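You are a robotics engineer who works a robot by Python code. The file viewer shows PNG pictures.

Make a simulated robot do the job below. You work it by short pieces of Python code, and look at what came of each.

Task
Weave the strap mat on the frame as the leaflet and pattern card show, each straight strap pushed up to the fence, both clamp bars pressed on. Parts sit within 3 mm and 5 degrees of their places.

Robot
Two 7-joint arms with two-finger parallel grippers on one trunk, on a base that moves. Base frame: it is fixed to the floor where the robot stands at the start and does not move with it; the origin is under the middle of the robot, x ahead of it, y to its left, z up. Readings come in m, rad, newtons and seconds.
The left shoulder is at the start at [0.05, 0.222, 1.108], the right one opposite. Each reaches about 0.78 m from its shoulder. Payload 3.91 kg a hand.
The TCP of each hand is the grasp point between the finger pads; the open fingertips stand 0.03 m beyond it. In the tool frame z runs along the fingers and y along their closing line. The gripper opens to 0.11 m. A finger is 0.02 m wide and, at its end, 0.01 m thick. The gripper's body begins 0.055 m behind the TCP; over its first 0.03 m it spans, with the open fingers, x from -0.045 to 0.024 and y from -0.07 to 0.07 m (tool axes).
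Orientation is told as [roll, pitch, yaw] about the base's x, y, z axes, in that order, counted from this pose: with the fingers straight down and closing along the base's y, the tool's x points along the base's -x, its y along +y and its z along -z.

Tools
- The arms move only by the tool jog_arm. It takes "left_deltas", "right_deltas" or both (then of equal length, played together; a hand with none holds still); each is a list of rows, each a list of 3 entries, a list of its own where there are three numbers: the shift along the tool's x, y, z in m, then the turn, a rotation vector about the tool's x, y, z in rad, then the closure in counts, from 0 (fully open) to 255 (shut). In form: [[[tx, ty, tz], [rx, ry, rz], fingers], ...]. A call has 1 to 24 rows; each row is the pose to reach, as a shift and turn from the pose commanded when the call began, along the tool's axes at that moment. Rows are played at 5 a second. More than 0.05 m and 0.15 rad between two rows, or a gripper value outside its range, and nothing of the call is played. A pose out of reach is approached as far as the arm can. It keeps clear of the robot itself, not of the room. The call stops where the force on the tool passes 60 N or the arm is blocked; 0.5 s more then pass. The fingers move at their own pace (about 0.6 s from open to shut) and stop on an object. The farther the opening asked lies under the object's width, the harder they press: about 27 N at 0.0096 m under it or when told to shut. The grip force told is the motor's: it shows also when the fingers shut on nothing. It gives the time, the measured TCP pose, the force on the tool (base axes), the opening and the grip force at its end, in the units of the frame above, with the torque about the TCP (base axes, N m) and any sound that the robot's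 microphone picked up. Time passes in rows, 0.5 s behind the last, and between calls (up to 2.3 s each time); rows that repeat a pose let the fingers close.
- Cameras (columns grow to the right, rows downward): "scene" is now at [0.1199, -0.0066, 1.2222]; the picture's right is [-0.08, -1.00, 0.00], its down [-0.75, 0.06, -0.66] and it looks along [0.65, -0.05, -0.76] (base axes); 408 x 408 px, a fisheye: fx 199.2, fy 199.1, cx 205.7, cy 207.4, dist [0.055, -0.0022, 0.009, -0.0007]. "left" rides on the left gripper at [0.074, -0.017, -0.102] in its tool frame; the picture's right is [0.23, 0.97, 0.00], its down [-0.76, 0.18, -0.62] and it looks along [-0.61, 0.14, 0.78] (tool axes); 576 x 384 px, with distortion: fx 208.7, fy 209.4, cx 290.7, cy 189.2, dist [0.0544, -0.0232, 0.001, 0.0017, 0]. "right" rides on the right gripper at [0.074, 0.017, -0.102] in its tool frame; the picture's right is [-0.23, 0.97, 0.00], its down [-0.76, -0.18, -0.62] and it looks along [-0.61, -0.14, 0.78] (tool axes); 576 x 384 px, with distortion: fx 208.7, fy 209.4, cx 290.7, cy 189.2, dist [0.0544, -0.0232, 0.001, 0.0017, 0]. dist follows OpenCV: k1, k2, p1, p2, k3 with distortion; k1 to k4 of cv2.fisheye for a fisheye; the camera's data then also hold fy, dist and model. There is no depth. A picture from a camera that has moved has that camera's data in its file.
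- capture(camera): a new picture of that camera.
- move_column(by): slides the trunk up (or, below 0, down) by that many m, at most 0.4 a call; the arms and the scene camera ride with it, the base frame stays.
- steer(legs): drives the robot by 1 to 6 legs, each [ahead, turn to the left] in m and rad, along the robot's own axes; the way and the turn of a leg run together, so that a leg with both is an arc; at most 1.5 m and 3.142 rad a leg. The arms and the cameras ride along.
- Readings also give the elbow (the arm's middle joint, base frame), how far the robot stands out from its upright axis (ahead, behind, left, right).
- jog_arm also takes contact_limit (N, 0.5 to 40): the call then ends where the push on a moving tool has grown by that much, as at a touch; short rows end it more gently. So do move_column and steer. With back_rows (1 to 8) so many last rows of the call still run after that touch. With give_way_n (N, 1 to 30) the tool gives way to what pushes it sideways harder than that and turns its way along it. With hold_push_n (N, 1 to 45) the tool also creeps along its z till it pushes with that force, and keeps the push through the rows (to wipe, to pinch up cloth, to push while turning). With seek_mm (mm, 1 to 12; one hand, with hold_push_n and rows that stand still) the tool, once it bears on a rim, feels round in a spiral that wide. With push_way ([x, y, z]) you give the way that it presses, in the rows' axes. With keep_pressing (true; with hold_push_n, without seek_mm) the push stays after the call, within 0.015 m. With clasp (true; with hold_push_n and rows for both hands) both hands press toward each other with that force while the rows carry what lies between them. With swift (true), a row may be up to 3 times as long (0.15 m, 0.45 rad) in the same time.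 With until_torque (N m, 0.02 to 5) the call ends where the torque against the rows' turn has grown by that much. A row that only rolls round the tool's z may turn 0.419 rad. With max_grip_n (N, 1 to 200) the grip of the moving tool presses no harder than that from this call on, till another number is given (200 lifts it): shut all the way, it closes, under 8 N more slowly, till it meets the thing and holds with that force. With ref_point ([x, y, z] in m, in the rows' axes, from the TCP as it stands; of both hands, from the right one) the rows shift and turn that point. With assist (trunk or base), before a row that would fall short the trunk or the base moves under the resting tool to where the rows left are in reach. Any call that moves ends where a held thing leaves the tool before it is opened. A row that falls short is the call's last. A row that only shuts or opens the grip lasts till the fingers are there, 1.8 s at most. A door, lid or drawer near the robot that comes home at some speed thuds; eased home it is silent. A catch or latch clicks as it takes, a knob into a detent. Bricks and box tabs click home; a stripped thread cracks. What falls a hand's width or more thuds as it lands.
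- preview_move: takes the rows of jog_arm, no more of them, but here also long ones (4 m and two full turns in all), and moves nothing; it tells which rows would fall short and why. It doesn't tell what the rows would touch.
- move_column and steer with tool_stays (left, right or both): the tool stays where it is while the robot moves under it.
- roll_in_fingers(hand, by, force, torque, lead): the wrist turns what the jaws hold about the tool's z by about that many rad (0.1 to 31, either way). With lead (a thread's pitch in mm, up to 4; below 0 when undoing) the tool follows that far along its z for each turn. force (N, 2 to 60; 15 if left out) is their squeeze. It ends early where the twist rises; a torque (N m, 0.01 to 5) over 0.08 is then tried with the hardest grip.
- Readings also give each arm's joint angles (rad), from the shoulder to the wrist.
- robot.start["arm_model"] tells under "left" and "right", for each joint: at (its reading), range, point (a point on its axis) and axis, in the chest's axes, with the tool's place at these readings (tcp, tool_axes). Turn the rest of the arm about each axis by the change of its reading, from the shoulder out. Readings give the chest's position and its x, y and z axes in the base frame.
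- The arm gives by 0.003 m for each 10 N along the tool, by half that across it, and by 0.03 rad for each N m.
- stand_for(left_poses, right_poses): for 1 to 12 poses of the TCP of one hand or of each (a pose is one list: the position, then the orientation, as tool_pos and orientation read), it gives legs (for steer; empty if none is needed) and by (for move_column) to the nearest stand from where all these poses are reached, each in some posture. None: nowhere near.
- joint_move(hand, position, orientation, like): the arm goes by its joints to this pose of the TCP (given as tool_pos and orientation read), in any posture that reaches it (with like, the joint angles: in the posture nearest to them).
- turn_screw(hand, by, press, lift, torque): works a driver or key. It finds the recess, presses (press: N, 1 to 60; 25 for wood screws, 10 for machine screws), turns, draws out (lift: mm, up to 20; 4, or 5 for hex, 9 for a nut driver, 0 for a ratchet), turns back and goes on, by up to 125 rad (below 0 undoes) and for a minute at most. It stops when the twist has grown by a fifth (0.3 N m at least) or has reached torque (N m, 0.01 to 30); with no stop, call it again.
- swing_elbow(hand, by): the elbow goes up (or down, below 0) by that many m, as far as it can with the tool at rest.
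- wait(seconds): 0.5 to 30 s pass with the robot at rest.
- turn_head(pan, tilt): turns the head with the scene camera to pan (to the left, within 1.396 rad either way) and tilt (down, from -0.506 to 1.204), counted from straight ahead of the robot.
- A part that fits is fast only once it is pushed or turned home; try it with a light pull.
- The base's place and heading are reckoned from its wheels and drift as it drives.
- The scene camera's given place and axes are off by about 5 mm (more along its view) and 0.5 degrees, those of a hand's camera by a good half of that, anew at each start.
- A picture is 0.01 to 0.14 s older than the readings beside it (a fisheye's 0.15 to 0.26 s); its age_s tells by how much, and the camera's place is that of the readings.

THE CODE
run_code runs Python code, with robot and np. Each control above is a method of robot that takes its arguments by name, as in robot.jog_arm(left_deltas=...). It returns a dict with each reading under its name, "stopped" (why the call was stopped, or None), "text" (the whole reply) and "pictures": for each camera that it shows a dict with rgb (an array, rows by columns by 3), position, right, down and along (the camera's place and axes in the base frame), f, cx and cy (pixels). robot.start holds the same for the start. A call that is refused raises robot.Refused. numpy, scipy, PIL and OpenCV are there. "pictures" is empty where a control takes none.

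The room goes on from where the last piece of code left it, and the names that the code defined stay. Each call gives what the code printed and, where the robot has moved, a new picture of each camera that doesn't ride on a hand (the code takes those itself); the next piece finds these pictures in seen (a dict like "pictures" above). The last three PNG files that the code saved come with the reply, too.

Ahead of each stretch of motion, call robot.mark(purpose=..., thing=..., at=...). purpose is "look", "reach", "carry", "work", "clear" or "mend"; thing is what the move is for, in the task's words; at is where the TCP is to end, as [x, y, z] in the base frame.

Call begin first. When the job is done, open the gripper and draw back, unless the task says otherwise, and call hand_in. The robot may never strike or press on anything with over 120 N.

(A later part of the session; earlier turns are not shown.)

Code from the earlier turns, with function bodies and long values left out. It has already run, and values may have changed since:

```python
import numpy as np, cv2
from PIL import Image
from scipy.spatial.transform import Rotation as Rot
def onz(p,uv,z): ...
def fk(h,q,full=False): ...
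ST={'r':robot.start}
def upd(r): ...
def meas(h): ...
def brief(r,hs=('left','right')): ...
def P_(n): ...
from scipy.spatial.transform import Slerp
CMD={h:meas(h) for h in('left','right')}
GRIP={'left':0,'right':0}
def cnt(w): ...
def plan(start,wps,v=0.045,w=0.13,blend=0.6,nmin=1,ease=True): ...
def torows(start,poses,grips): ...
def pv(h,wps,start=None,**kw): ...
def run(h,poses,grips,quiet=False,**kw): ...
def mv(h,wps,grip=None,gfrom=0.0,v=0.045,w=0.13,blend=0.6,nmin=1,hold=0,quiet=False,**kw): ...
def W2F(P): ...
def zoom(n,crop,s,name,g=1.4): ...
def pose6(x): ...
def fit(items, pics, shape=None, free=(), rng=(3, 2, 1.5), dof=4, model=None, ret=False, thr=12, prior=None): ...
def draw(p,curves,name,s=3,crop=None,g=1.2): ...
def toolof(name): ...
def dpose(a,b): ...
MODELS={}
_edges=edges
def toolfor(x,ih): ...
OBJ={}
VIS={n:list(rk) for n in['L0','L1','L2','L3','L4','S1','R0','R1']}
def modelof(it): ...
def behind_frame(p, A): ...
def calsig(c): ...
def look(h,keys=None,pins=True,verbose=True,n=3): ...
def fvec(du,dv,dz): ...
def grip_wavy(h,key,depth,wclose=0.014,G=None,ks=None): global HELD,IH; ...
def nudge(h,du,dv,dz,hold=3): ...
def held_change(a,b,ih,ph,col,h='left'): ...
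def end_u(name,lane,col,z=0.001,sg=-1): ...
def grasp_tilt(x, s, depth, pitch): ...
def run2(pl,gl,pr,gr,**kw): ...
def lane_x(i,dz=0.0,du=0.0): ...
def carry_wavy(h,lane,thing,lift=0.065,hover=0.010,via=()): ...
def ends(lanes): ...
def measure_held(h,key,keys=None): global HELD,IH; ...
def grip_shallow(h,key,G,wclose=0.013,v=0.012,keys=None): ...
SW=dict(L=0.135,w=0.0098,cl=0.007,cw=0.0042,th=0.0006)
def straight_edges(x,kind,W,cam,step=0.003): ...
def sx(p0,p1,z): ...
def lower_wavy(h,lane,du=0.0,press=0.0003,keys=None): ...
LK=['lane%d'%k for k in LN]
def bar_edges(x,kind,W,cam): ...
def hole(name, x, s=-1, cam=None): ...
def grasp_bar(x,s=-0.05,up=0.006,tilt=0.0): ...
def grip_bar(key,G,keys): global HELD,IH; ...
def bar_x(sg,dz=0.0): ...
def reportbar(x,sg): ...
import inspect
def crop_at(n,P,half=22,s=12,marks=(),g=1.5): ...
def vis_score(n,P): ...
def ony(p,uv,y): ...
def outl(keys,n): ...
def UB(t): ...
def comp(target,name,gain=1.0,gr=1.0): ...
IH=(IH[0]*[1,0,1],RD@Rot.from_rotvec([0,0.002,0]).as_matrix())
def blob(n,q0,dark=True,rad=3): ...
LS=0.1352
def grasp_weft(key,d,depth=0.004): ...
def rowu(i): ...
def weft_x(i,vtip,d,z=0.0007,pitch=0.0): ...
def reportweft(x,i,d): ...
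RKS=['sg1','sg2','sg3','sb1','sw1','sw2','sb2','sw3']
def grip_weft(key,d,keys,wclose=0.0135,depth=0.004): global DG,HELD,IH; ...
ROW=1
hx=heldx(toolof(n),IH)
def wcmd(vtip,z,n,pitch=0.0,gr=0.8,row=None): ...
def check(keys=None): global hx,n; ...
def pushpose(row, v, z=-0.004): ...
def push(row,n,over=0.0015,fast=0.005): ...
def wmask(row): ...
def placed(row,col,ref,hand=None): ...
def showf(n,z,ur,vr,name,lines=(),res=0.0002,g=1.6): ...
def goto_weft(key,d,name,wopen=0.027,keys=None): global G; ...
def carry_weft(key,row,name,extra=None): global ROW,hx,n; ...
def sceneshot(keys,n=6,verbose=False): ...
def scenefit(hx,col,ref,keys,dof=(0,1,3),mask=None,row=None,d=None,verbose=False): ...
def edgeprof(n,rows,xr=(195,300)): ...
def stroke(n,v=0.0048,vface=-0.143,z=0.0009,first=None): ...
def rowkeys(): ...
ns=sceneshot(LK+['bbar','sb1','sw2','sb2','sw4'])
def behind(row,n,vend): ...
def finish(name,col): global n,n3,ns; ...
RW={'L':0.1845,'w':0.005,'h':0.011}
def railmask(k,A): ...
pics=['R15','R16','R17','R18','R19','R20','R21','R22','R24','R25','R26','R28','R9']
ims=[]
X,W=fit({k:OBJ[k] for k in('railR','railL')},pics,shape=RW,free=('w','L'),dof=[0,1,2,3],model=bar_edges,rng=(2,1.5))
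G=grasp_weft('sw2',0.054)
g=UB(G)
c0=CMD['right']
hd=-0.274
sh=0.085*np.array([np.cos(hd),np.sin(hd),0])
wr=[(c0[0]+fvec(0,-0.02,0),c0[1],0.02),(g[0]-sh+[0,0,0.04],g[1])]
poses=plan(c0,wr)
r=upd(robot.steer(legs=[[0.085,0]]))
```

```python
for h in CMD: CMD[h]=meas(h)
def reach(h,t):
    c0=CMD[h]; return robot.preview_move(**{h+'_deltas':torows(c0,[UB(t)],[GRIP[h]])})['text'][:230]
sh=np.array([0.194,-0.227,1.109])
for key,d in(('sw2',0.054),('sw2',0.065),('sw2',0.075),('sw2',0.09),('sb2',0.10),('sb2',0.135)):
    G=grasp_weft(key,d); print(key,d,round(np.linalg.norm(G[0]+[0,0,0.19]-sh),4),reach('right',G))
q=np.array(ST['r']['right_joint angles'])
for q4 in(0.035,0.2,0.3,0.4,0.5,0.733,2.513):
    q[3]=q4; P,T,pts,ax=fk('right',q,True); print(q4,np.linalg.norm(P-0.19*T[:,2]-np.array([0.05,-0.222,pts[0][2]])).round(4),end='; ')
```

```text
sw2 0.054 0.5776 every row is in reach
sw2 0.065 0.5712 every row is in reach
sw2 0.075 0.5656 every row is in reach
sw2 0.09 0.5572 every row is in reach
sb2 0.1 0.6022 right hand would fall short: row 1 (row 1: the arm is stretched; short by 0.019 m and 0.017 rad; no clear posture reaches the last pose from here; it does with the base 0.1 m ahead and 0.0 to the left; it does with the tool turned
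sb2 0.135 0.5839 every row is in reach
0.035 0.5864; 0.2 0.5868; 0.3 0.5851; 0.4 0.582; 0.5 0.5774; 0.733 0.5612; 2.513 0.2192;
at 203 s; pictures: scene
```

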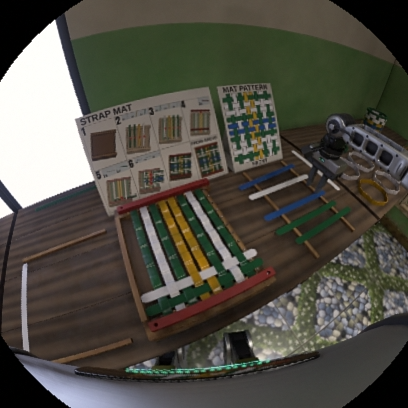

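```python
RAILS=['railL','railR']
G=grasp_weft('sw2',0.060); g=UB(G); c0=CMD['right']
robot.mark(purpose='reach',thing='white straight strap, row 3',at=list(map(float,g[0])))
r=mv('right',[(g[0]+[-0.008,0.002,0.032],g[1]),(g[0]+[0,0,0.016],g[1],0.02)],hold=2)
n=look('right',RKS+RAILS,pins=False); print('aim',dpose(toolof(n),G))
draw(P_(n),outl(VIS[n],n),'a.png',2,None,1.2)
```

```text
t 204.3 stopped: None base [0.2069, -0.0008, -0.274] chest [0.2067, 0.0007, 1.109]
  right [0.6787, -0.5174, 0.8343] [0.001, 0.001, -1.481] F [-0.5, -0.2, -0.7] T [0.0, -0.01, 0.01] open 0.027 grip 0.0 
    q [1.361, 0.553, -1.386, 0.604, -1.733, 1.466, -1.892] elbow [0.4067, -0.4334, 1.0595]
  >> right joints allow a turn about the tool's z of: [4.887, -1.047]
  >> stops so far: 2
   rows 6 err mm [-0.2  0.6  0.2] mrad [ 1.1 -0.9  1. ]
R31 D [ 0.4 -0.1 -1.4 -0.1 -0.9  0.8] sg2:101/0.36 sg3:139/0.35 sb1:119/0.15 sw2:95/0.30 sb2:110/0.13 railR:93/0.21
     true-read [-0.4  0.2 -0.9 -1.   1.2  0.5] true-cmd [-0.6  0.8 -0.7  0.1  0.3  1.5] sd [0.1 0.1 0.1 0.5 0.3 0.3]
aim [-0.6  0.8 15.3  0.1  0.3  1.5]
at 204 s; pictures: scene, a.png
```

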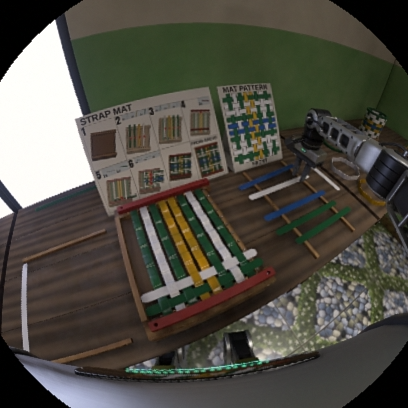

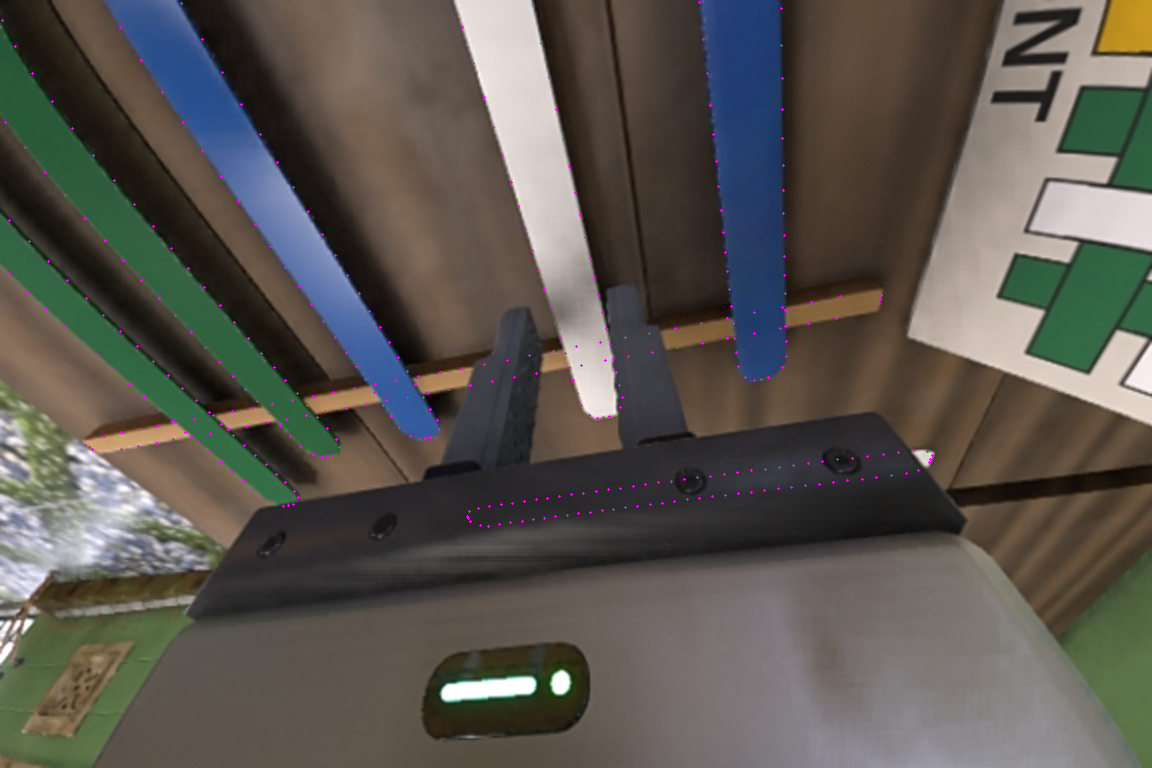

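```python
def carry_weft(key,row,name,extra=None):
    global ROW,n,hx
    if key in RKS: RKS.remove(key)
    ROW=row
    H=toolfor(weft_x(ROW,-0.122,DG,z=0.0035),IH); hh=UB(H); c0=CMD['right']
    top=hh[0][2]+0.004
    a=c0[0]+[0,0.001,0.018]; b=hh[0]+fvec(0,-0.032,0.003); m=a+0.4*(b-a); m[2]=top
    wps=[(a,c0[1],0.015),(m,Slerp([0,1],Rot.from_matrix([c0[1],hh[1]]))(0.6).as_matrix(),0.04),(b,hh[1],0.04),(hh[0],hh[1],0.016)]
    if extra: wps=extra+wps[2:]
    E=UB(toolfor(weft_x(ROW,-0.153+2*LS-DG,DG),IH)); P=UB(pushpose(ROW,-0.132))
    t=robot.preview_move(right_deltas=torows(c0,[(w[0],w[1]) for w in wps]+[E,P],[GRIP['right']]*(len(wps)+2)))['text']
    if 'every row' not in t: print(t); return
    robot.mark(purpose='carry',thing=name,at=list(map(float,hh[0])))
    r=mv('right',wps,hold=2)
    check(RKS+RAILS); return n
def hovercheck(col):
    global ns
    ns,xs=scenefit(hx,col,None,LK+['bbar','railL']+RKS,mask=lambda k,A: W2F(A)[:,1]>-0.25)
    draw(P_(n),outl(RKS+RAILS,n)+[straight_edges(hx,'s',SW,P_(n)['position'])[0][::2]],'b.png',1.6,None,1.1)
n=grip_weft('sw2',0.060,RKS+RAILS)
if abs(ST['r']['right_opening']-0.018)<0.001:
    n=carry_weft('sw2',3,'white straight strap, row 3'); hovercheck('w')
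```

```text
t 205.8 stopped: None base [0.2069, -0.0008, -0.274] chest [0.2067, 0.0007, 1.109]
  right [0.6785, -0.5178, 0.8179] [-0.001, 0.001, -1.481] F [0.1, -0.4, 0.2] T [0.0, 0.0, 0.0] open 0.0182 grip 11.6 
    q [1.337, 0.524, -1.386, 0.548, -1.731, 1.435, -1.92] elbow [0.4073, -0.4266, 1.0498]
  >> right joints allow a turn about the tool's z of: [4.887, -1.047]
  >> stops so far: 2
   rows 5 err mm [-0.9  1.  -0.9] mrad [1.  1.3 2.1]
R32 D [ 0.6  0.  -0.6 -0.   0.4  2.5] sg2:84/0.37 sg3:104/0.38 sb1:120/0.06 sb2:110/0.35 railR:98/0.16 held:67/0.22
     true-read [ 0.7  0.  -0.6  0.7 -0.2 -0.4] true-cmd [-0.2  1.  -1.5  1.6  1.1  1.7] sd [0.1 0.1 0.  0.5 0.3 0.4]
held [ 0.6711 -0.4447  0.792   1.659  -0.     -0.    ] frame [  75.7 -372.4  -31.6] [1579.   -0.   -0.] sd [0.1 0.3 0.1 1.1 0.2 0.2]
moved [ 0.1  0.  -0.1  1.8 -0.   0. ]
in hand [ 0.075  -0.0002  0.0254] [-0.0008  0.0016  0.0012] aim [ 0.4  0.2 -0.8  1.6  0.9  0.6] d 0.06023150655725003
t 208.1 stopped: None base [0.2069, -0.0008, -0.274] chest [0.2067, 0.0007, 1.109]
  right [0.5267, -0.4145, 0.8512] [0.0, 0.006, -1.492] F [-0.8, 1.1, 0.3] T [0.02, -0.01, -0.02] open 0.0182 grip 11.8 
    q [1.23, 1.126, -1.37, 1.836, -1.733, 1.503, -1.227] elbow [0.2557, -0.5132, 1.0633]
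  >> right joints allow a turn about the tool's z of: [4.189, -1.745]
  >> stops so far: 2
   rows 11 err mm [ 0.4  0.3 -1.2] mrad [ 4.4 -0.4 -2.4]
R33 D [ 0.9  1.  -1.9 -2.7  2.3 -0. ] sg2:68/0.32 sg3:34/0.33 sb1:118/0.07 sb2:150/0.08 sw3:49/0.22 railL:124/0.25 railR:25/0.56
     true-read [-0.6  0.4 -0.2 -2.   0.5  2.5] true-cmd [-0.2  0.7 -1.4  2.4  0.1  0.2] sd [0.1 0.1 0.1 0.5 0.4 0.2]
  du,v,z mm: tip [  -0.1 -121.2    2.6] grip [  -0.1 -331.4    2.1] end [  -0.1 -391.6    1.9] roll -0.1
fit: {'S36': (111, 0.15)} {}
  du,v,z mm: tip [  -0.1 -122.     2.6] grip [   0.1 -332.2    2.1] end [   0.2 -392.4    1.9] roll -0.1
at 208 s; pictures: scene, b.png
```

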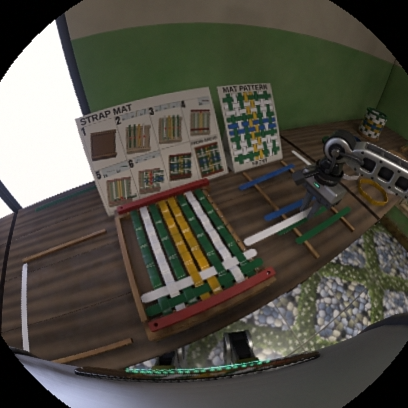

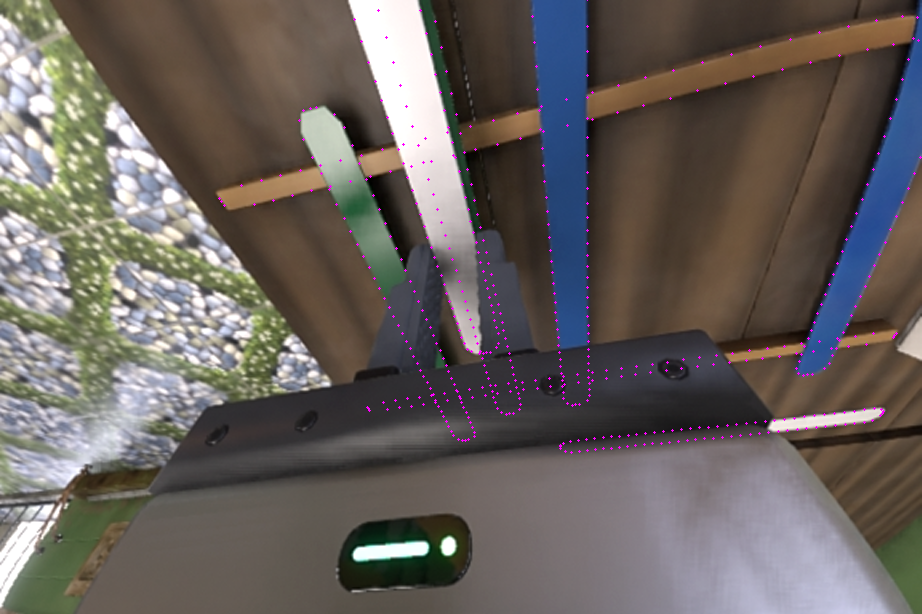

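```python
def feed(name):
    global n,hx
    robot.mark(purpose='work',thing=name,at=list(map(float,UB(toolfor(weft_x(ROW,-0.153+2*LS-DG,DG),IH))[0])))
    ez=(UB(toolof(n))[0]-CMD['right'][0])[2]
    A=wcmd(-0.111,0.0012,n,gr=0.6)
    r=stroke(n,z=0.0011+0.4*(ez+0.0002),first=[(A[0],A[1],0.004)])
    check(rowkeys()+['railL']); return r
r=feed('white straight strap, row 3')
ns=sceneshot(LK+['bbar','sb1','sb2','sw4'])
zoom(ns,(120,210,300,325),8,'a.png',1.4)
```

```text
t 216.5 stopped: None base [0.2069, -0.0008, -0.274] chest [0.2067, 0.0007, 1.1093]
  right [0.5119, -0.2357, 0.8504] [0.0, 0.004, -1.492] F [0.1, -0.1, 0.0] T [-0.01, 0.04, -0.02] open 0.0182 grip 11.1 
    q [1.229, 0.782, -1.429, 2.105, -1.829, 1.6, -0.625] elbow [0.3435, -0.473, 1.037]
  >> right joints allow a turn about the tool's z of: [3.665, -2.443]
  >> stops so far: 2
   rows 39 err mm [ 0.2  1.2 -0.6] mrad [ 3.8 -0.5 -2.2]
R34 D [-0.  -0.1 -1.6  1.2  0.7 -2.5] pts:16/1.06 sb1:13/0.18 sb2:82/0.29 lane7:85/0.71 lane8:177/0.54 lane6:6/0.48 fbar:69/1.07 railL:30/0.20
     true-read [-0.1 -0.7 -0.2  1.9  1.2 -0.7] true-cmd [ 0.   0.5 -0.7  5.7  0.6 -3. ] sd [0.1 0.1 0.1 0.7 0.6 0.2]
  du,v,z mm: tip [ 0.8 57.1  2.2] grip [   0.2 -153.1    1.3] end [  -0.  -213.3    1. ] roll 0.2
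at 217 s; pictures: scene, a.png
```

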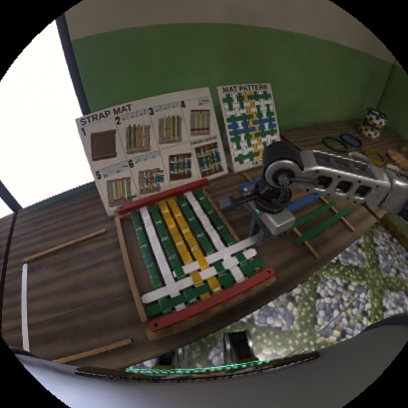

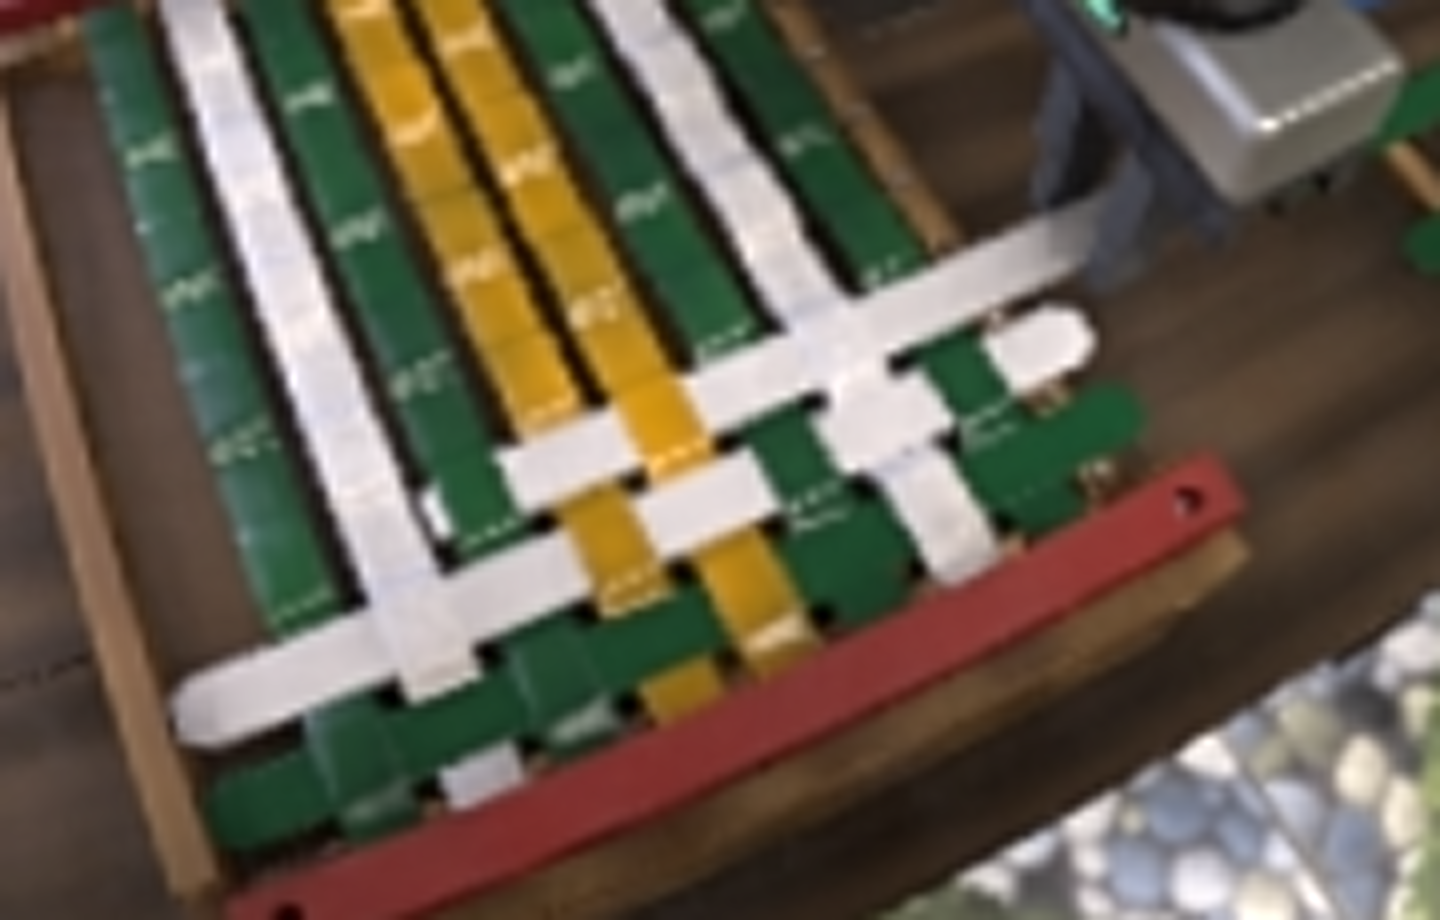

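```python
push.__defaults__=(0.002,0.005)
finish('white straight strap, row 3','w')
```

```text
None 0.0 [-0.9, 0.8, -0.1]
t 223.6 stopped: stopped in row 21 (right hand): the force on the tool changed by as much as was asked; the commanded pose now lies on the row's line, as far along as the tool got base [0.2069, -0.0008, -0.274] chest [0.2067, 0.0007, 1.1093]
  right [0.5107, -0.2286, 0.8511] [-0.001, 0.0, -1.491] F [-0.1, -2.0, 0.6] T [-0.07, -0.01, 0.0] open 0.0 grip 19.8 
    q [1.216, 0.756, -1.421, 2.105, -1.838, 1.62, -0.604] elbow [0.3515, -0.4704, 1.0327]
  >> right joints allow a turn about the tool's z of: [3.665, -2.443]
  >> stops so far: 2
  >> stopped in row 21 (right hand): the force on the tool changed by as much as was asked; the commanded pose now lies on the row's line, as far along as the tool got
   rows 23 err mm [0. 0. 0.] mrad [0. 0. 0.]
R35 D [ 0.4  1.1  0.1  2.8  0.4 -1.7] pts:18/0.87 sb1:8/0.14 sb2:74/0.24 lane7:108/0.67 lane8:206/0.89 lane6:11/0.36 fbar:74/1.32
     true-read [ 0.6 -0.1 -0.9  2.5  1.9 -1. ] true-cmd [ 0.6 -0.1 -0.9  2.5  1.9 -1. ] sd [0.1 0.1 0.1 0.8 0.6 0.2]
tcp [   0.5 -145.5   26.5]
fit: {'R35': (18, 0.13)} {}
  du,v,z mm: tip [  0.6 135.5   0.7] grip [0.6 0.1 0.7] end [   0.6 -134.9    0.7] roll 0.0
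fit: {'S38': (148, 0.11)} {}
  du,v,z mm: tip [ -1.2 135.2   0.7] grip [-1.1 -0.2  0.7] end [  -1.  -135.2    0.7] roll 0.0
at 224 s; pictures: scene, a.png
```

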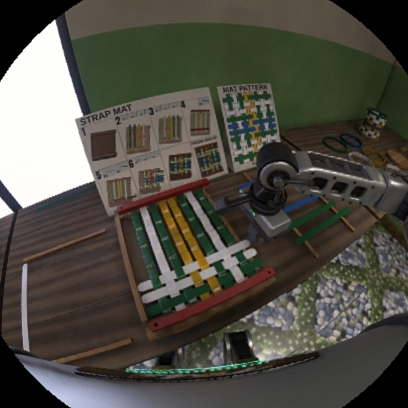

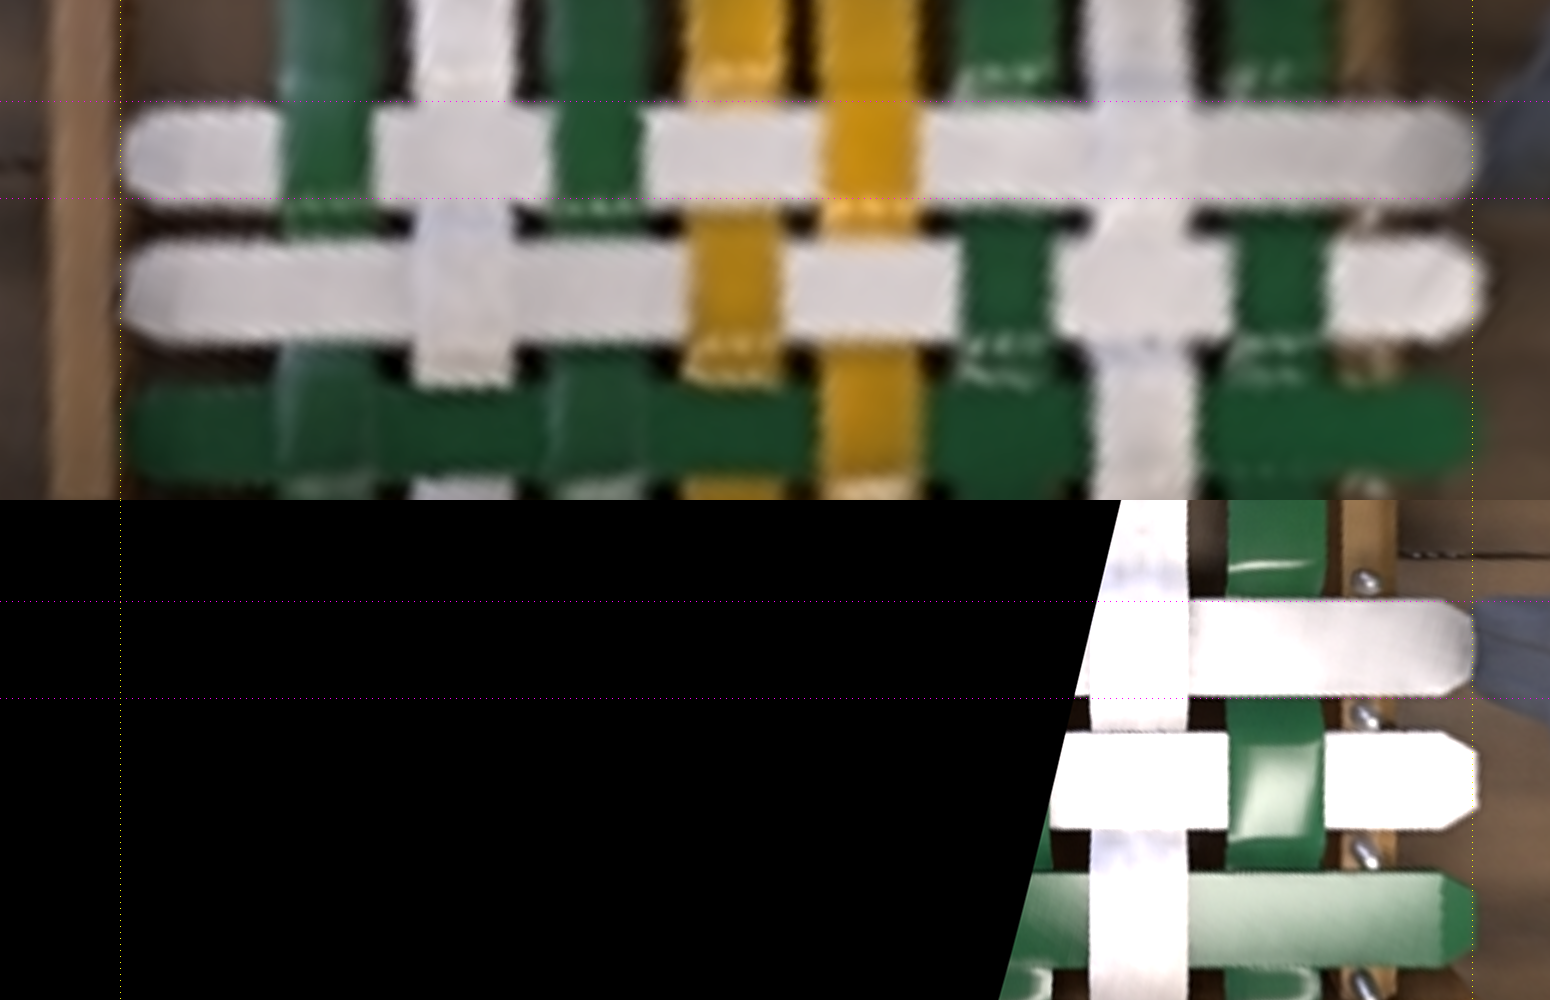

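```python
def goto_weft(key,d,name,wopen=0.027,keys=None):
    global G
    G=grasp_weft(key,d); g=UB(G); c0=CMD['right']
    wr=[(c0[0]+fvec(0,-0.02,0),c0[1],0.02),(g[0]+[0,0.025,0.032],g[1]),(g[0]+[0,0,0.016],g[1],0.02)]
    poses=plan(c0,wr)
    t=robot.preview_move(right_deltas=torows(c0,[(w[0],w[1]) for w in wr]+[g],[255]*4))['text']
    if 'every row' not in t: print(t); return
    robot.mark(purpose='reach',thing=name,at=list(map(float,g[0])))
    r=run('right',poses+[poses[-1]]*2,[255.0]*2+[cnt(wopen)]*(len(poses)))
    n=look('right',keys or RKS+RAILS,pins=False); e=dpose(toolof(n),G); print('aim',e); return n,e
def fetch(key,d,row,name,col):
    global n
    n,e=goto_weft(key,d,name)
    if np.abs(e[:2]).max()>3.5 or not 12<e[2]<20: print('check'); return
    n=grip_weft(key,d,RKS+RAILS)
    if abs(ST['r']['right_opening']-0.018)<0.001:
        n=carry_weft(key,row,name); hovercheck(col)
fetch('sg2',0.030,4,'green straight strap, row 4','g')
```

```text
t 226.2 stopped: None base [0.2069, -0.0008, -0.274] chest [0.2067, 0.0007, 1.1093]
  right [0.4961, -0.5904, 0.8333] [-0.002, 0.005, -1.479] F [0.2, 0.0, 0.2] T [-0.01, 0.0, 0.02] open 0.0269 grip 0.1 
    q [1.154, 1.246, -1.3, 1.354, -1.667, 1.422, -1.841] elbow [0.2215, -0.5192, 1.0693]
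  >> right joints allow a turn about the tool's z of: [4.712, -1.047]
  >> stops so far: 2
   rows 13 err mm [ 0.3  0.  -0.7] mrad [ 4.8  2.5 -3.2]
R36 D [ 0.8  1.  -1.4  0.3  0.5  1.2] sg2:89/0.32 sg3:69/0.36 sb1:58/0.07 sw3:93/0.34 railR:96/0.12
     true-read [-0.3 -1.  -0.8 -0.9 -0.1 -1.2] true-cmd [ 0.  -1.  -1.5  3.9  2.3 -4.4] sd [0.1 0.1 0.1 0.7 0.7 0.4]
aim [ 0.  -1.  14.5  3.9  2.3 -4.4]
t 227.7 stopped: None base [0.2069, -0.0008, -0.274] chest [0.2067, 0.0007, 1.1093]
  right [0.494, -0.5904, 0.8177] [0.004, 0.001, -1.47] F [-0.4, -0.6, -0.1] T [0.06, 0.02, -0.02] open 0.0182 grip 11.7 
    q [1.122, 1.246, -1.309, 1.356, -1.672, 1.375, -1.845] elbow [0.2228, -0.5217, 1.063]
  >> right joints allow a turn about the tool's z of: [4.712, -1.047]
  >> stops so far: 2
   rows 5 err mm [-1.8 -1.  -1.8] mrad [ 4.1 -2.2  2.7]
R37 D [ 0.7  0.4 -1.8  0.5 -0.2  1.5] sg3:69/0.36 sb1:59/0.09 sw3:56/0.32 railR:94/0.15 held:62/0.30
     true-read [ 0.6  0.4 -0.2 -0.2 -1.9 -1.5] true-cmd [-1.2 -0.6 -2.   3.8 -4.2  1.2] sd [0.1 0.1 0.1 0.8 0.6 0.4]
held [ 0.4838 -0.4869  0.792   1.6596 -0.     -0.    ] frame [-114.4 -399.5  -31.7] [1579.7   -0.    -0. ] sd [0.1 0.2 0.1 1.5 0.2 0.2]
moved [-0.7 -0.  -0.  -3.8  0.  -0. ]
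in hand [0.1047 0.0007 0.0256] [ 0.0059  0.0006 -0.0081] aim [-1.2  0.4 -0.5  1.1 -5.8  4.3] d 0.030492945134271338
t 229.8 stopped: None base [0.2069, -0.0008, -0.274] chest [0.2071, 0.0005, 1.1115]
  right [0.5551, -0.4419, 0.851] [0.006, 0.006, -1.481] F [-0.5, -0.6, -1.0] T [-0.02, -0.02, -0.01] open 0.0182 grip 11.7 
    q [1.206, 1.059, -1.309, 1.656, -1.749, 1.518, -1.358] elbow [0.2736, -0.5111, 1.059]
  >> right joints allow a turn about the tool's z of: [4.363, -1.571]
  >> stops so far: 2
   rows 10 err mm [-0.4  0.3 -1.7] mrad [ 5.4  0.4 -0.6]
R38 D [-0.1  0.5 -1.6 -0.6  0.2 -2.2] sg3:43/0.30 sb1:76/0.06 sb2:140/0.05 sw3:46/0.18 railL:85/0.20 railR:22/0.53
     true-read [ 0.1  0.   0.3 -1.1 -1.7  0.6] true-cmd [-0.3  0.3 -1.4  4.3 -1.3 -0. ] sd [0.1 0.1 0.1 0.5 0.4 0.3]
  du,v,z mm: tip [  -0.3 -121.5    3.1] grip [  -0.3 -361.4    2.1] end [  -0.3 -391.9    2. ] roll -1.7
fit: {'S39': (96, 0.07)} {}
  du,v,z mm: tip [  -1.1 -121.6    3.1] grip [  -0.2 -361.5    2.1] end [  -0. -392.    2.] roll -1.7
at 230 s; pictures: scene, b.png
```

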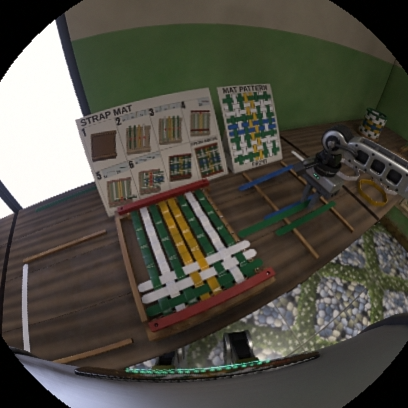

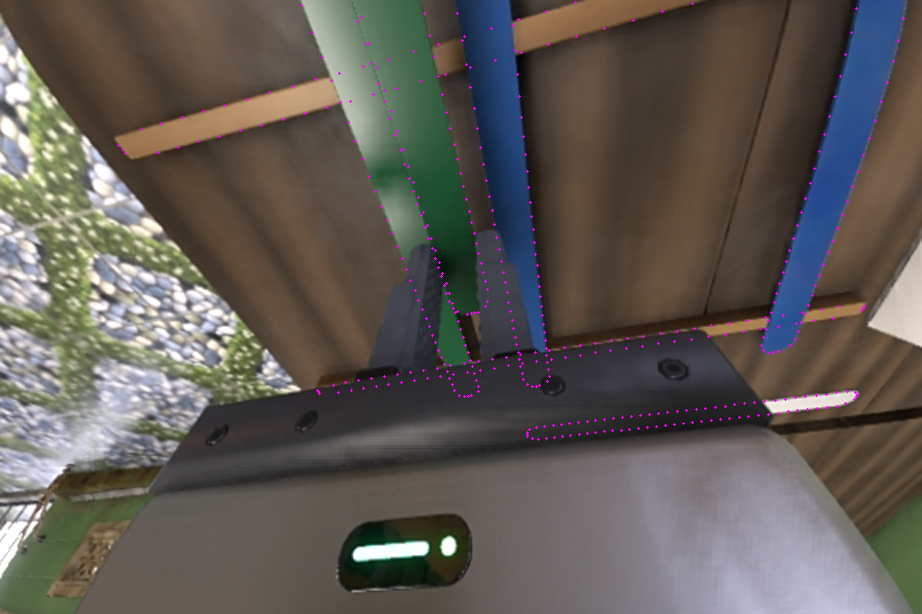

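```python
r=feed('green straight strap, row 4')
if not r['stopped']: finish('green straight strap, row 4','g')
```

```text
t 239.5 stopped: None base [0.2069, -0.0008, -0.274] chest [0.2065, 0.0008, 1.1082]
  right [0.5388, -0.2351, 0.8511] [0.005, -0.005, -1.484] F [0.1, -0.7, -0.8] T [-0.01, 0.0, -0.02] open 0.0182 grip 11.5 
    q [1.229, 0.717, -1.403, 2.0, -1.836, 1.621, -0.681] elbow [0.3589, -0.4621, 1.0307]
  >> right joints allow a turn about the tool's z of: [3.84, -2.269]
  >> stops so far: 2
   rows 45 err mm [ 0.1 -0.8 -0.2] mrad [-3.  -0.4 -3.6]
R39 D [ 0.6  0.5  0.2  3.  -0.6 -2.7] pts:18/0.82 sg3:7/0.26 sb2:29/0.04 lane7:80/0.51 lane8:187/0.47 lane6:8/0.34 fbar:61/1.02 railL:26/0.25
     true-read [-0.   0.4 -0.9  3.8 -0.6  0.1] true-cmd [ 0.1 -0.4 -1.   0.8 -1.  -3.5] sd [0.1 0.1 0.1 0.7 0.6 0.2]
  du,v,z mm: tip [ 1.2 86.1  0.6] grip [   0.4 -153.8    1. ] end [   0.3 -184.3    1.1] roll -0.0
None 0.0003 [0.3, 0.3, -0.1]
t 245.0 stopped: stopped in row 15 (right hand): the force on the tool changed by as much as was asked; the commanded pose now lies on the row's line, as far along as the tool got base [0.2069, -0.0008, -0.274] chest [0.2065, 0.0008, 1.1086]
  right [0.538, -0.2271, 0.8511] [0.005, -0.003, -1.484] F [-0.6, -0.3, -0.2] T [-0.06, 0.01, -0.02] open 0.0003 grip 19.1 
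    q [1.239, 0.698, -1.422, 2.004, -1.834, 1.614, -0.654] elbow [0.3657, -0.4589, 1.0332]
  >> right joints allow a turn about the tool's z of: [3.84, -2.269]
  >> stops so far: 2
  >> stopped in row 15 (right hand): the force on the tool changed by as much as was asked; the commanded pose now lies on the row's line, as far along as the tool got
   rows 17 err mm [0. 0. 0.] mrad [0. 0. 0.]
R40 D [ 1.4  0.3 -0.9  3.3 -0.3 -1. ] pts:20/0.98 sb2:23/0.35 lane7:106/0.54 lane8:207/0.57 lane6:27/0.33 fbar:69/1.11
     true-read [-0.4  0.6 -1.3  3.5 -1.8  1.1] true-cmd [-0.4  0.6 -1.3  3.5 -1.8  1.1] sd [0.1 0.1 0.1 0.8 0.6 0.2]
tcp [  -0.2 -145.5   26.1]
fit: {'R40': (14, 0.5)} {}
  du,v,z mm: tip [  0.6 136.    0.7] grip [0.6 0.6 0.7] end [   0.6 -134.4    0.7] roll 0.0
fit: {'S40': (143, 0.2)} {}
  du,v,z mm: tip [ -1.4 135.6   0.7] grip [-1.1  0.2  0.7] end [  -0.8 -134.8    0.7] roll 0.0
at 245 s; pictures: scene, a.png
```

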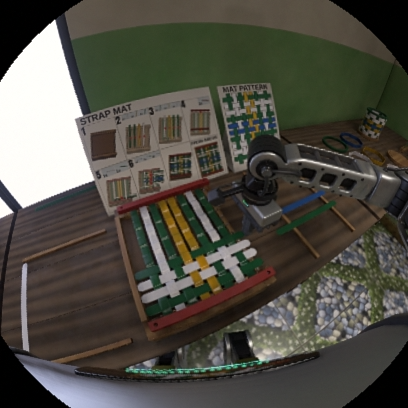

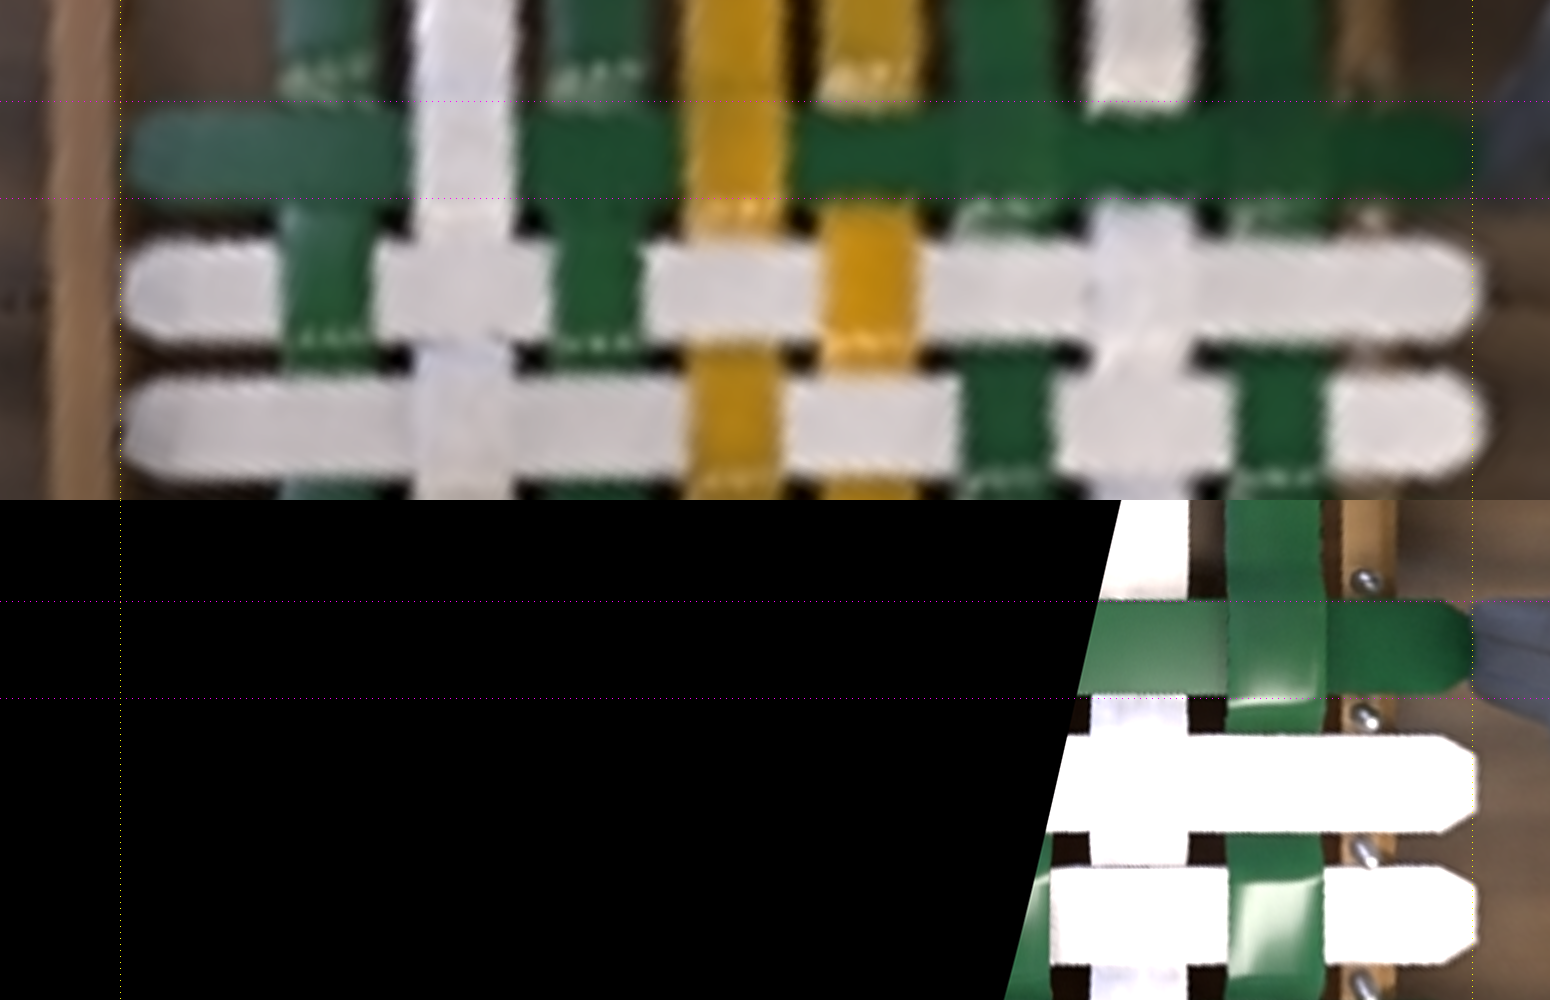

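```python
fetch('sb1',0.050,5,'blue straight strap, row 5','b')
```

```text
t 247.5 stopped: None base [0.2069, -0.0008, -0.274] chest [0.2065, 0.0008, 1.1086]
  right [0.5901, -0.5286, 0.8317] [0.003, 0.003, -1.488] F [0.8, -1.1, -0.2] T [0.0, 0.01, -0.03] open 0.027 grip 0.0 
    q [1.248, 0.951, -1.339, 1.204, -1.731, 1.47, -1.689] elbow [0.3044, -0.4993, 1.0549]
  >> right joints allow a turn about the tool's z of: [4.712, -1.222]
  >> stops so far: 2
   rows 12 err mm [-0.6  1.1 -2.4] mrad [ 3.2 -2.7  2.8]
R41 D [ 0.8 -0.  -1.  -1.4 -0.1  0.2] sg3:69/0.38 sb1:93/0.30 sb2:91/0.07 sw3:64/0.24 railR:129/0.15
     true-read [ 0.5 -0.6 -0.7 -2.4 -1.2 -0.1] true-cmd [-0.1  0.5 -3.1  0.8 -4.   2.8] sd [0.1 0.1 0.  0.5 0.3 0.3]
aim [-0.1  0.5 12.9  0.8 -4.   2.8]
t 248.9 stopped: None base [0.2069, -0.0008, -0.274] chest [0.2065, 0.0008, 1.1086]
  right [0.5916, -0.529, 0.8206] [-0.002, 0.005, -1.488] F [-0.1, 0.2, -0.5] T [-0.04, -0.02, -0.01] open 0.0182 grip 11.9 
    q [1.232, 0.934, -1.344, 1.173, -1.733, 1.452, -1.703] elbow [0.3078, -0.4946, 1.0505]
  >> right joints allow a turn about the tool's z of: [4.712, -1.222]
  >> stops so far: 2
   rows 5 err mm [ 0.8  1.2 -0.6] mrad [ 5.4 -0.4  4.8]
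R42 D [ 0.1 -0.3 -2.  -0.2 -0.7 -0. ] sg3:77/0.29 sb2:79/0.08 sw3:55/0.26 railR:130/0.16 held:69/0.04
     true-read [-0.1 -0.8 -1.5 -2.   2.1 -0.9] true-cmd [ 0.7  0.4 -2.1  3.4  1.7  3.9] sd [0.1 0.1 0.  0.5 0.4 0.4]
held [ 0.583  -0.4463  0.792   1.6522  0.     -0.    ] frame [ -12.3 -366.9  -31.6] [1572.2    0.    -0. ] sd [0.1 0.3 0.1 1.2 0.2 0.2]
moved [ 0.3 -0.1 -0.   3.8 -0.  -0. ]
in hand [ 0.0852 -0.0003  0.0273] [-0.0042  0.0032  0.0019] aim [ 0.8 -0.1  1.1  2.8  4.5  2. ] d 0.04996639911935395
t 250.8 stopped: None base [0.2069, -0.0008, -0.274] chest [0.2065, 0.0007, 1.1086]
  right [0.5816, -0.4214, 0.8515] [-0.002, 0.005, -1.488] F [-0.6, 0.1, 0.0] T [0.01, -0.06, 0.02] open 0.0182 grip 11.9 
    q [1.25, 0.953, -1.335, 1.588, -1.751, 1.55, -1.312] elbow [0.3039, -0.499, 1.0536]
  >> right joints allow a turn about the tool's z of: [4.363, -1.571]
  >> stops so far: 2
   rows 9 err mm [ 0.4 -0.8 -2.8] mrad [ 2.  -2.1  2.3]
R43 D [ 0.2  0.2 -2.1 -1.4  0.2  1.7] sg3:78/0.42 sb2:119/0.06 sw3:15/0.24 railL:144/0.21 railR:12/0.39
     true-read [-0.2  0.7  0.2 -1.   2.1  0.1] true-cmd [ 0.2 -0.1 -2.5  1.   0.   2.3] sd [0.2 0.1 0.1 0.7 0.6 0.3]
  du,v,z mm: tip [  -0.3 -122.1    1.2] grip [   0.2 -342.6    1. ] end [   0.3 -392.5    0.9] roll -0.0
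fit: {'S41': (111, 0.03)} {}
  du,v,z mm: tip [  -0.4 -121.3    1.2] grip [   0.  -341.7    1. ] end [   0.1 -391.7    0.9] roll -0.0
at 251 s; pictures: scene, b.png
```

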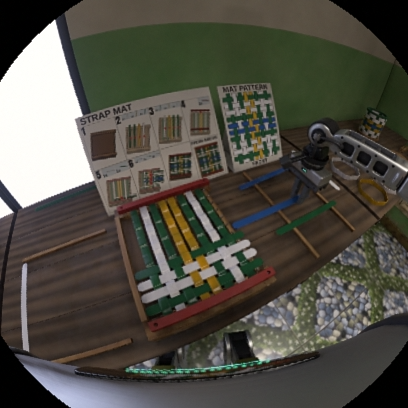

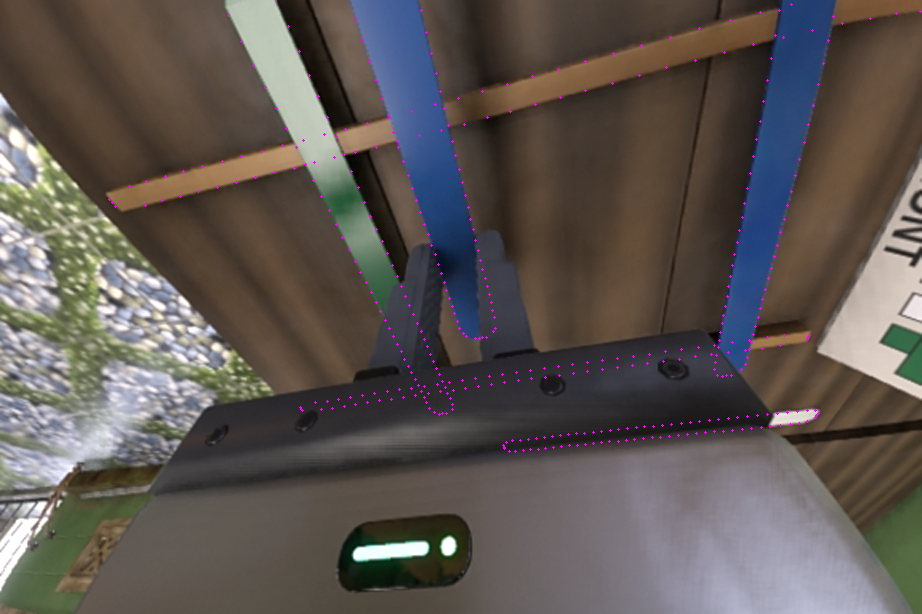

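```python
r=feed('blue straight strap, row 5')
if not r['stopped']: finish('blue straight strap, row 5','b')
```

```text
t 259.7 stopped: None base [0.2069, -0.0008, -0.274] chest [0.2067, 0.0005, 1.1071]
  right [0.5654, -0.2314, 0.8529] [-0.002, 0.005, -1.488] F [-0.4, -0.2, 0.9] T [-0.01, 0.02, 0.0] open 0.0182 grip 11.6 
    q [1.253, 0.651, -1.405, 1.881, -1.815, 1.618, -0.724] elbow [0.3796, -0.4502, 1.0344]
  >> right joints allow a turn about the tool's z of: [3.84, -2.269]
  >> stops so far: 2
   rows 41 err mm [ 0.   0.3 -0.6] mrad [ 2.6 -2.1  3.7]
R44 D [ 2.3 -0.9 -0.6  4.2 -0.4 -0.5] pts:18/1.05 sb2:18/0.38 lane7:108/0.40 lane8:213/0.46 lane6:25/0.27 fbar:50/1.09 railL:11/0.11
     true-read [-0.6  0.5 -0.8  2.   0.3 -2.8] true-cmd [-0.5  0.8 -1.3  4.6 -1.8  0.9] sd [0.1 0.1 0.1 0.9 0.6 0.2]
  du,v,z mm: tip [-0.5 68.5  2.2] grip [  -0.6 -151.9    1.4] end [  -0.6 -201.9    1.2] roll -2.1
None 0.0 [0.0, 0.4, 1.1]
t 266.4 stopped: stopped in row 19 (right hand): the force on the tool changed by as much as was asked; the commanded pose now lies on the row's line, as far along as the tool got base [0.2069, -0.0008, -0.274] chest [0.2067, 0.0005, 1.1071]
  right [0.564, -0.2249, 0.8498] [-0.002, 0.005, -1.488] F [0.2, -0.4, -0.8] T [-0.06, -0.05, 0.02] open 0.0 grip 19.1 
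    q [1.244, 0.634, -1.403, 1.88, -1.824, 1.621, -0.71] elbow [0.3807, -0.4464, 1.0325]
  >> right joints allow a turn about the tool's z of: [3.84, -2.269]
  >> stops so far: 2
  >> stopped in row 19 (right hand): the force on the tool changed by as much as was asked; the commanded pose now lies on the row's line, as far along as the tool got
   rows 20 err mm [0. 0. 0.] mrad [0. 0. 0.]
R45 D [ 1.8 -0.4  0.1  3.7 -2.8 -0.2] pts:20/1.21 sb2:9/0.92 lane7:132/0.45 lane8:225/0.54 lane6:32/0.34 fbar:51/1.19
     true-read [ 0.8  0.5  0.2  1.5 -0.3 -1.7] true-cmd [ 0.8  0.5  0.2  1.5 -0.3 -1.7] sd [0.1 0.1 0.1 1.  0.6 0.2]
tcp [   0.1 -145.7   26.4]
fit: {'R45': (17, 0.25)} {}
  du,v,z mm: tip [ -0.5 135.5   0.7] grip [-0.5  0.1  0.7] end [  -0.5 -134.9    0.7] roll 0.0
fit: {'S42': (156, 0.04)} {}
  du,v,z mm: tip [ -1.6 135.8   0.7] grip [-1.6  0.4  0.7] end [  -1.7 -134.6    0.7] roll 0.0
at 266 s; pictures: scene, a.png
```

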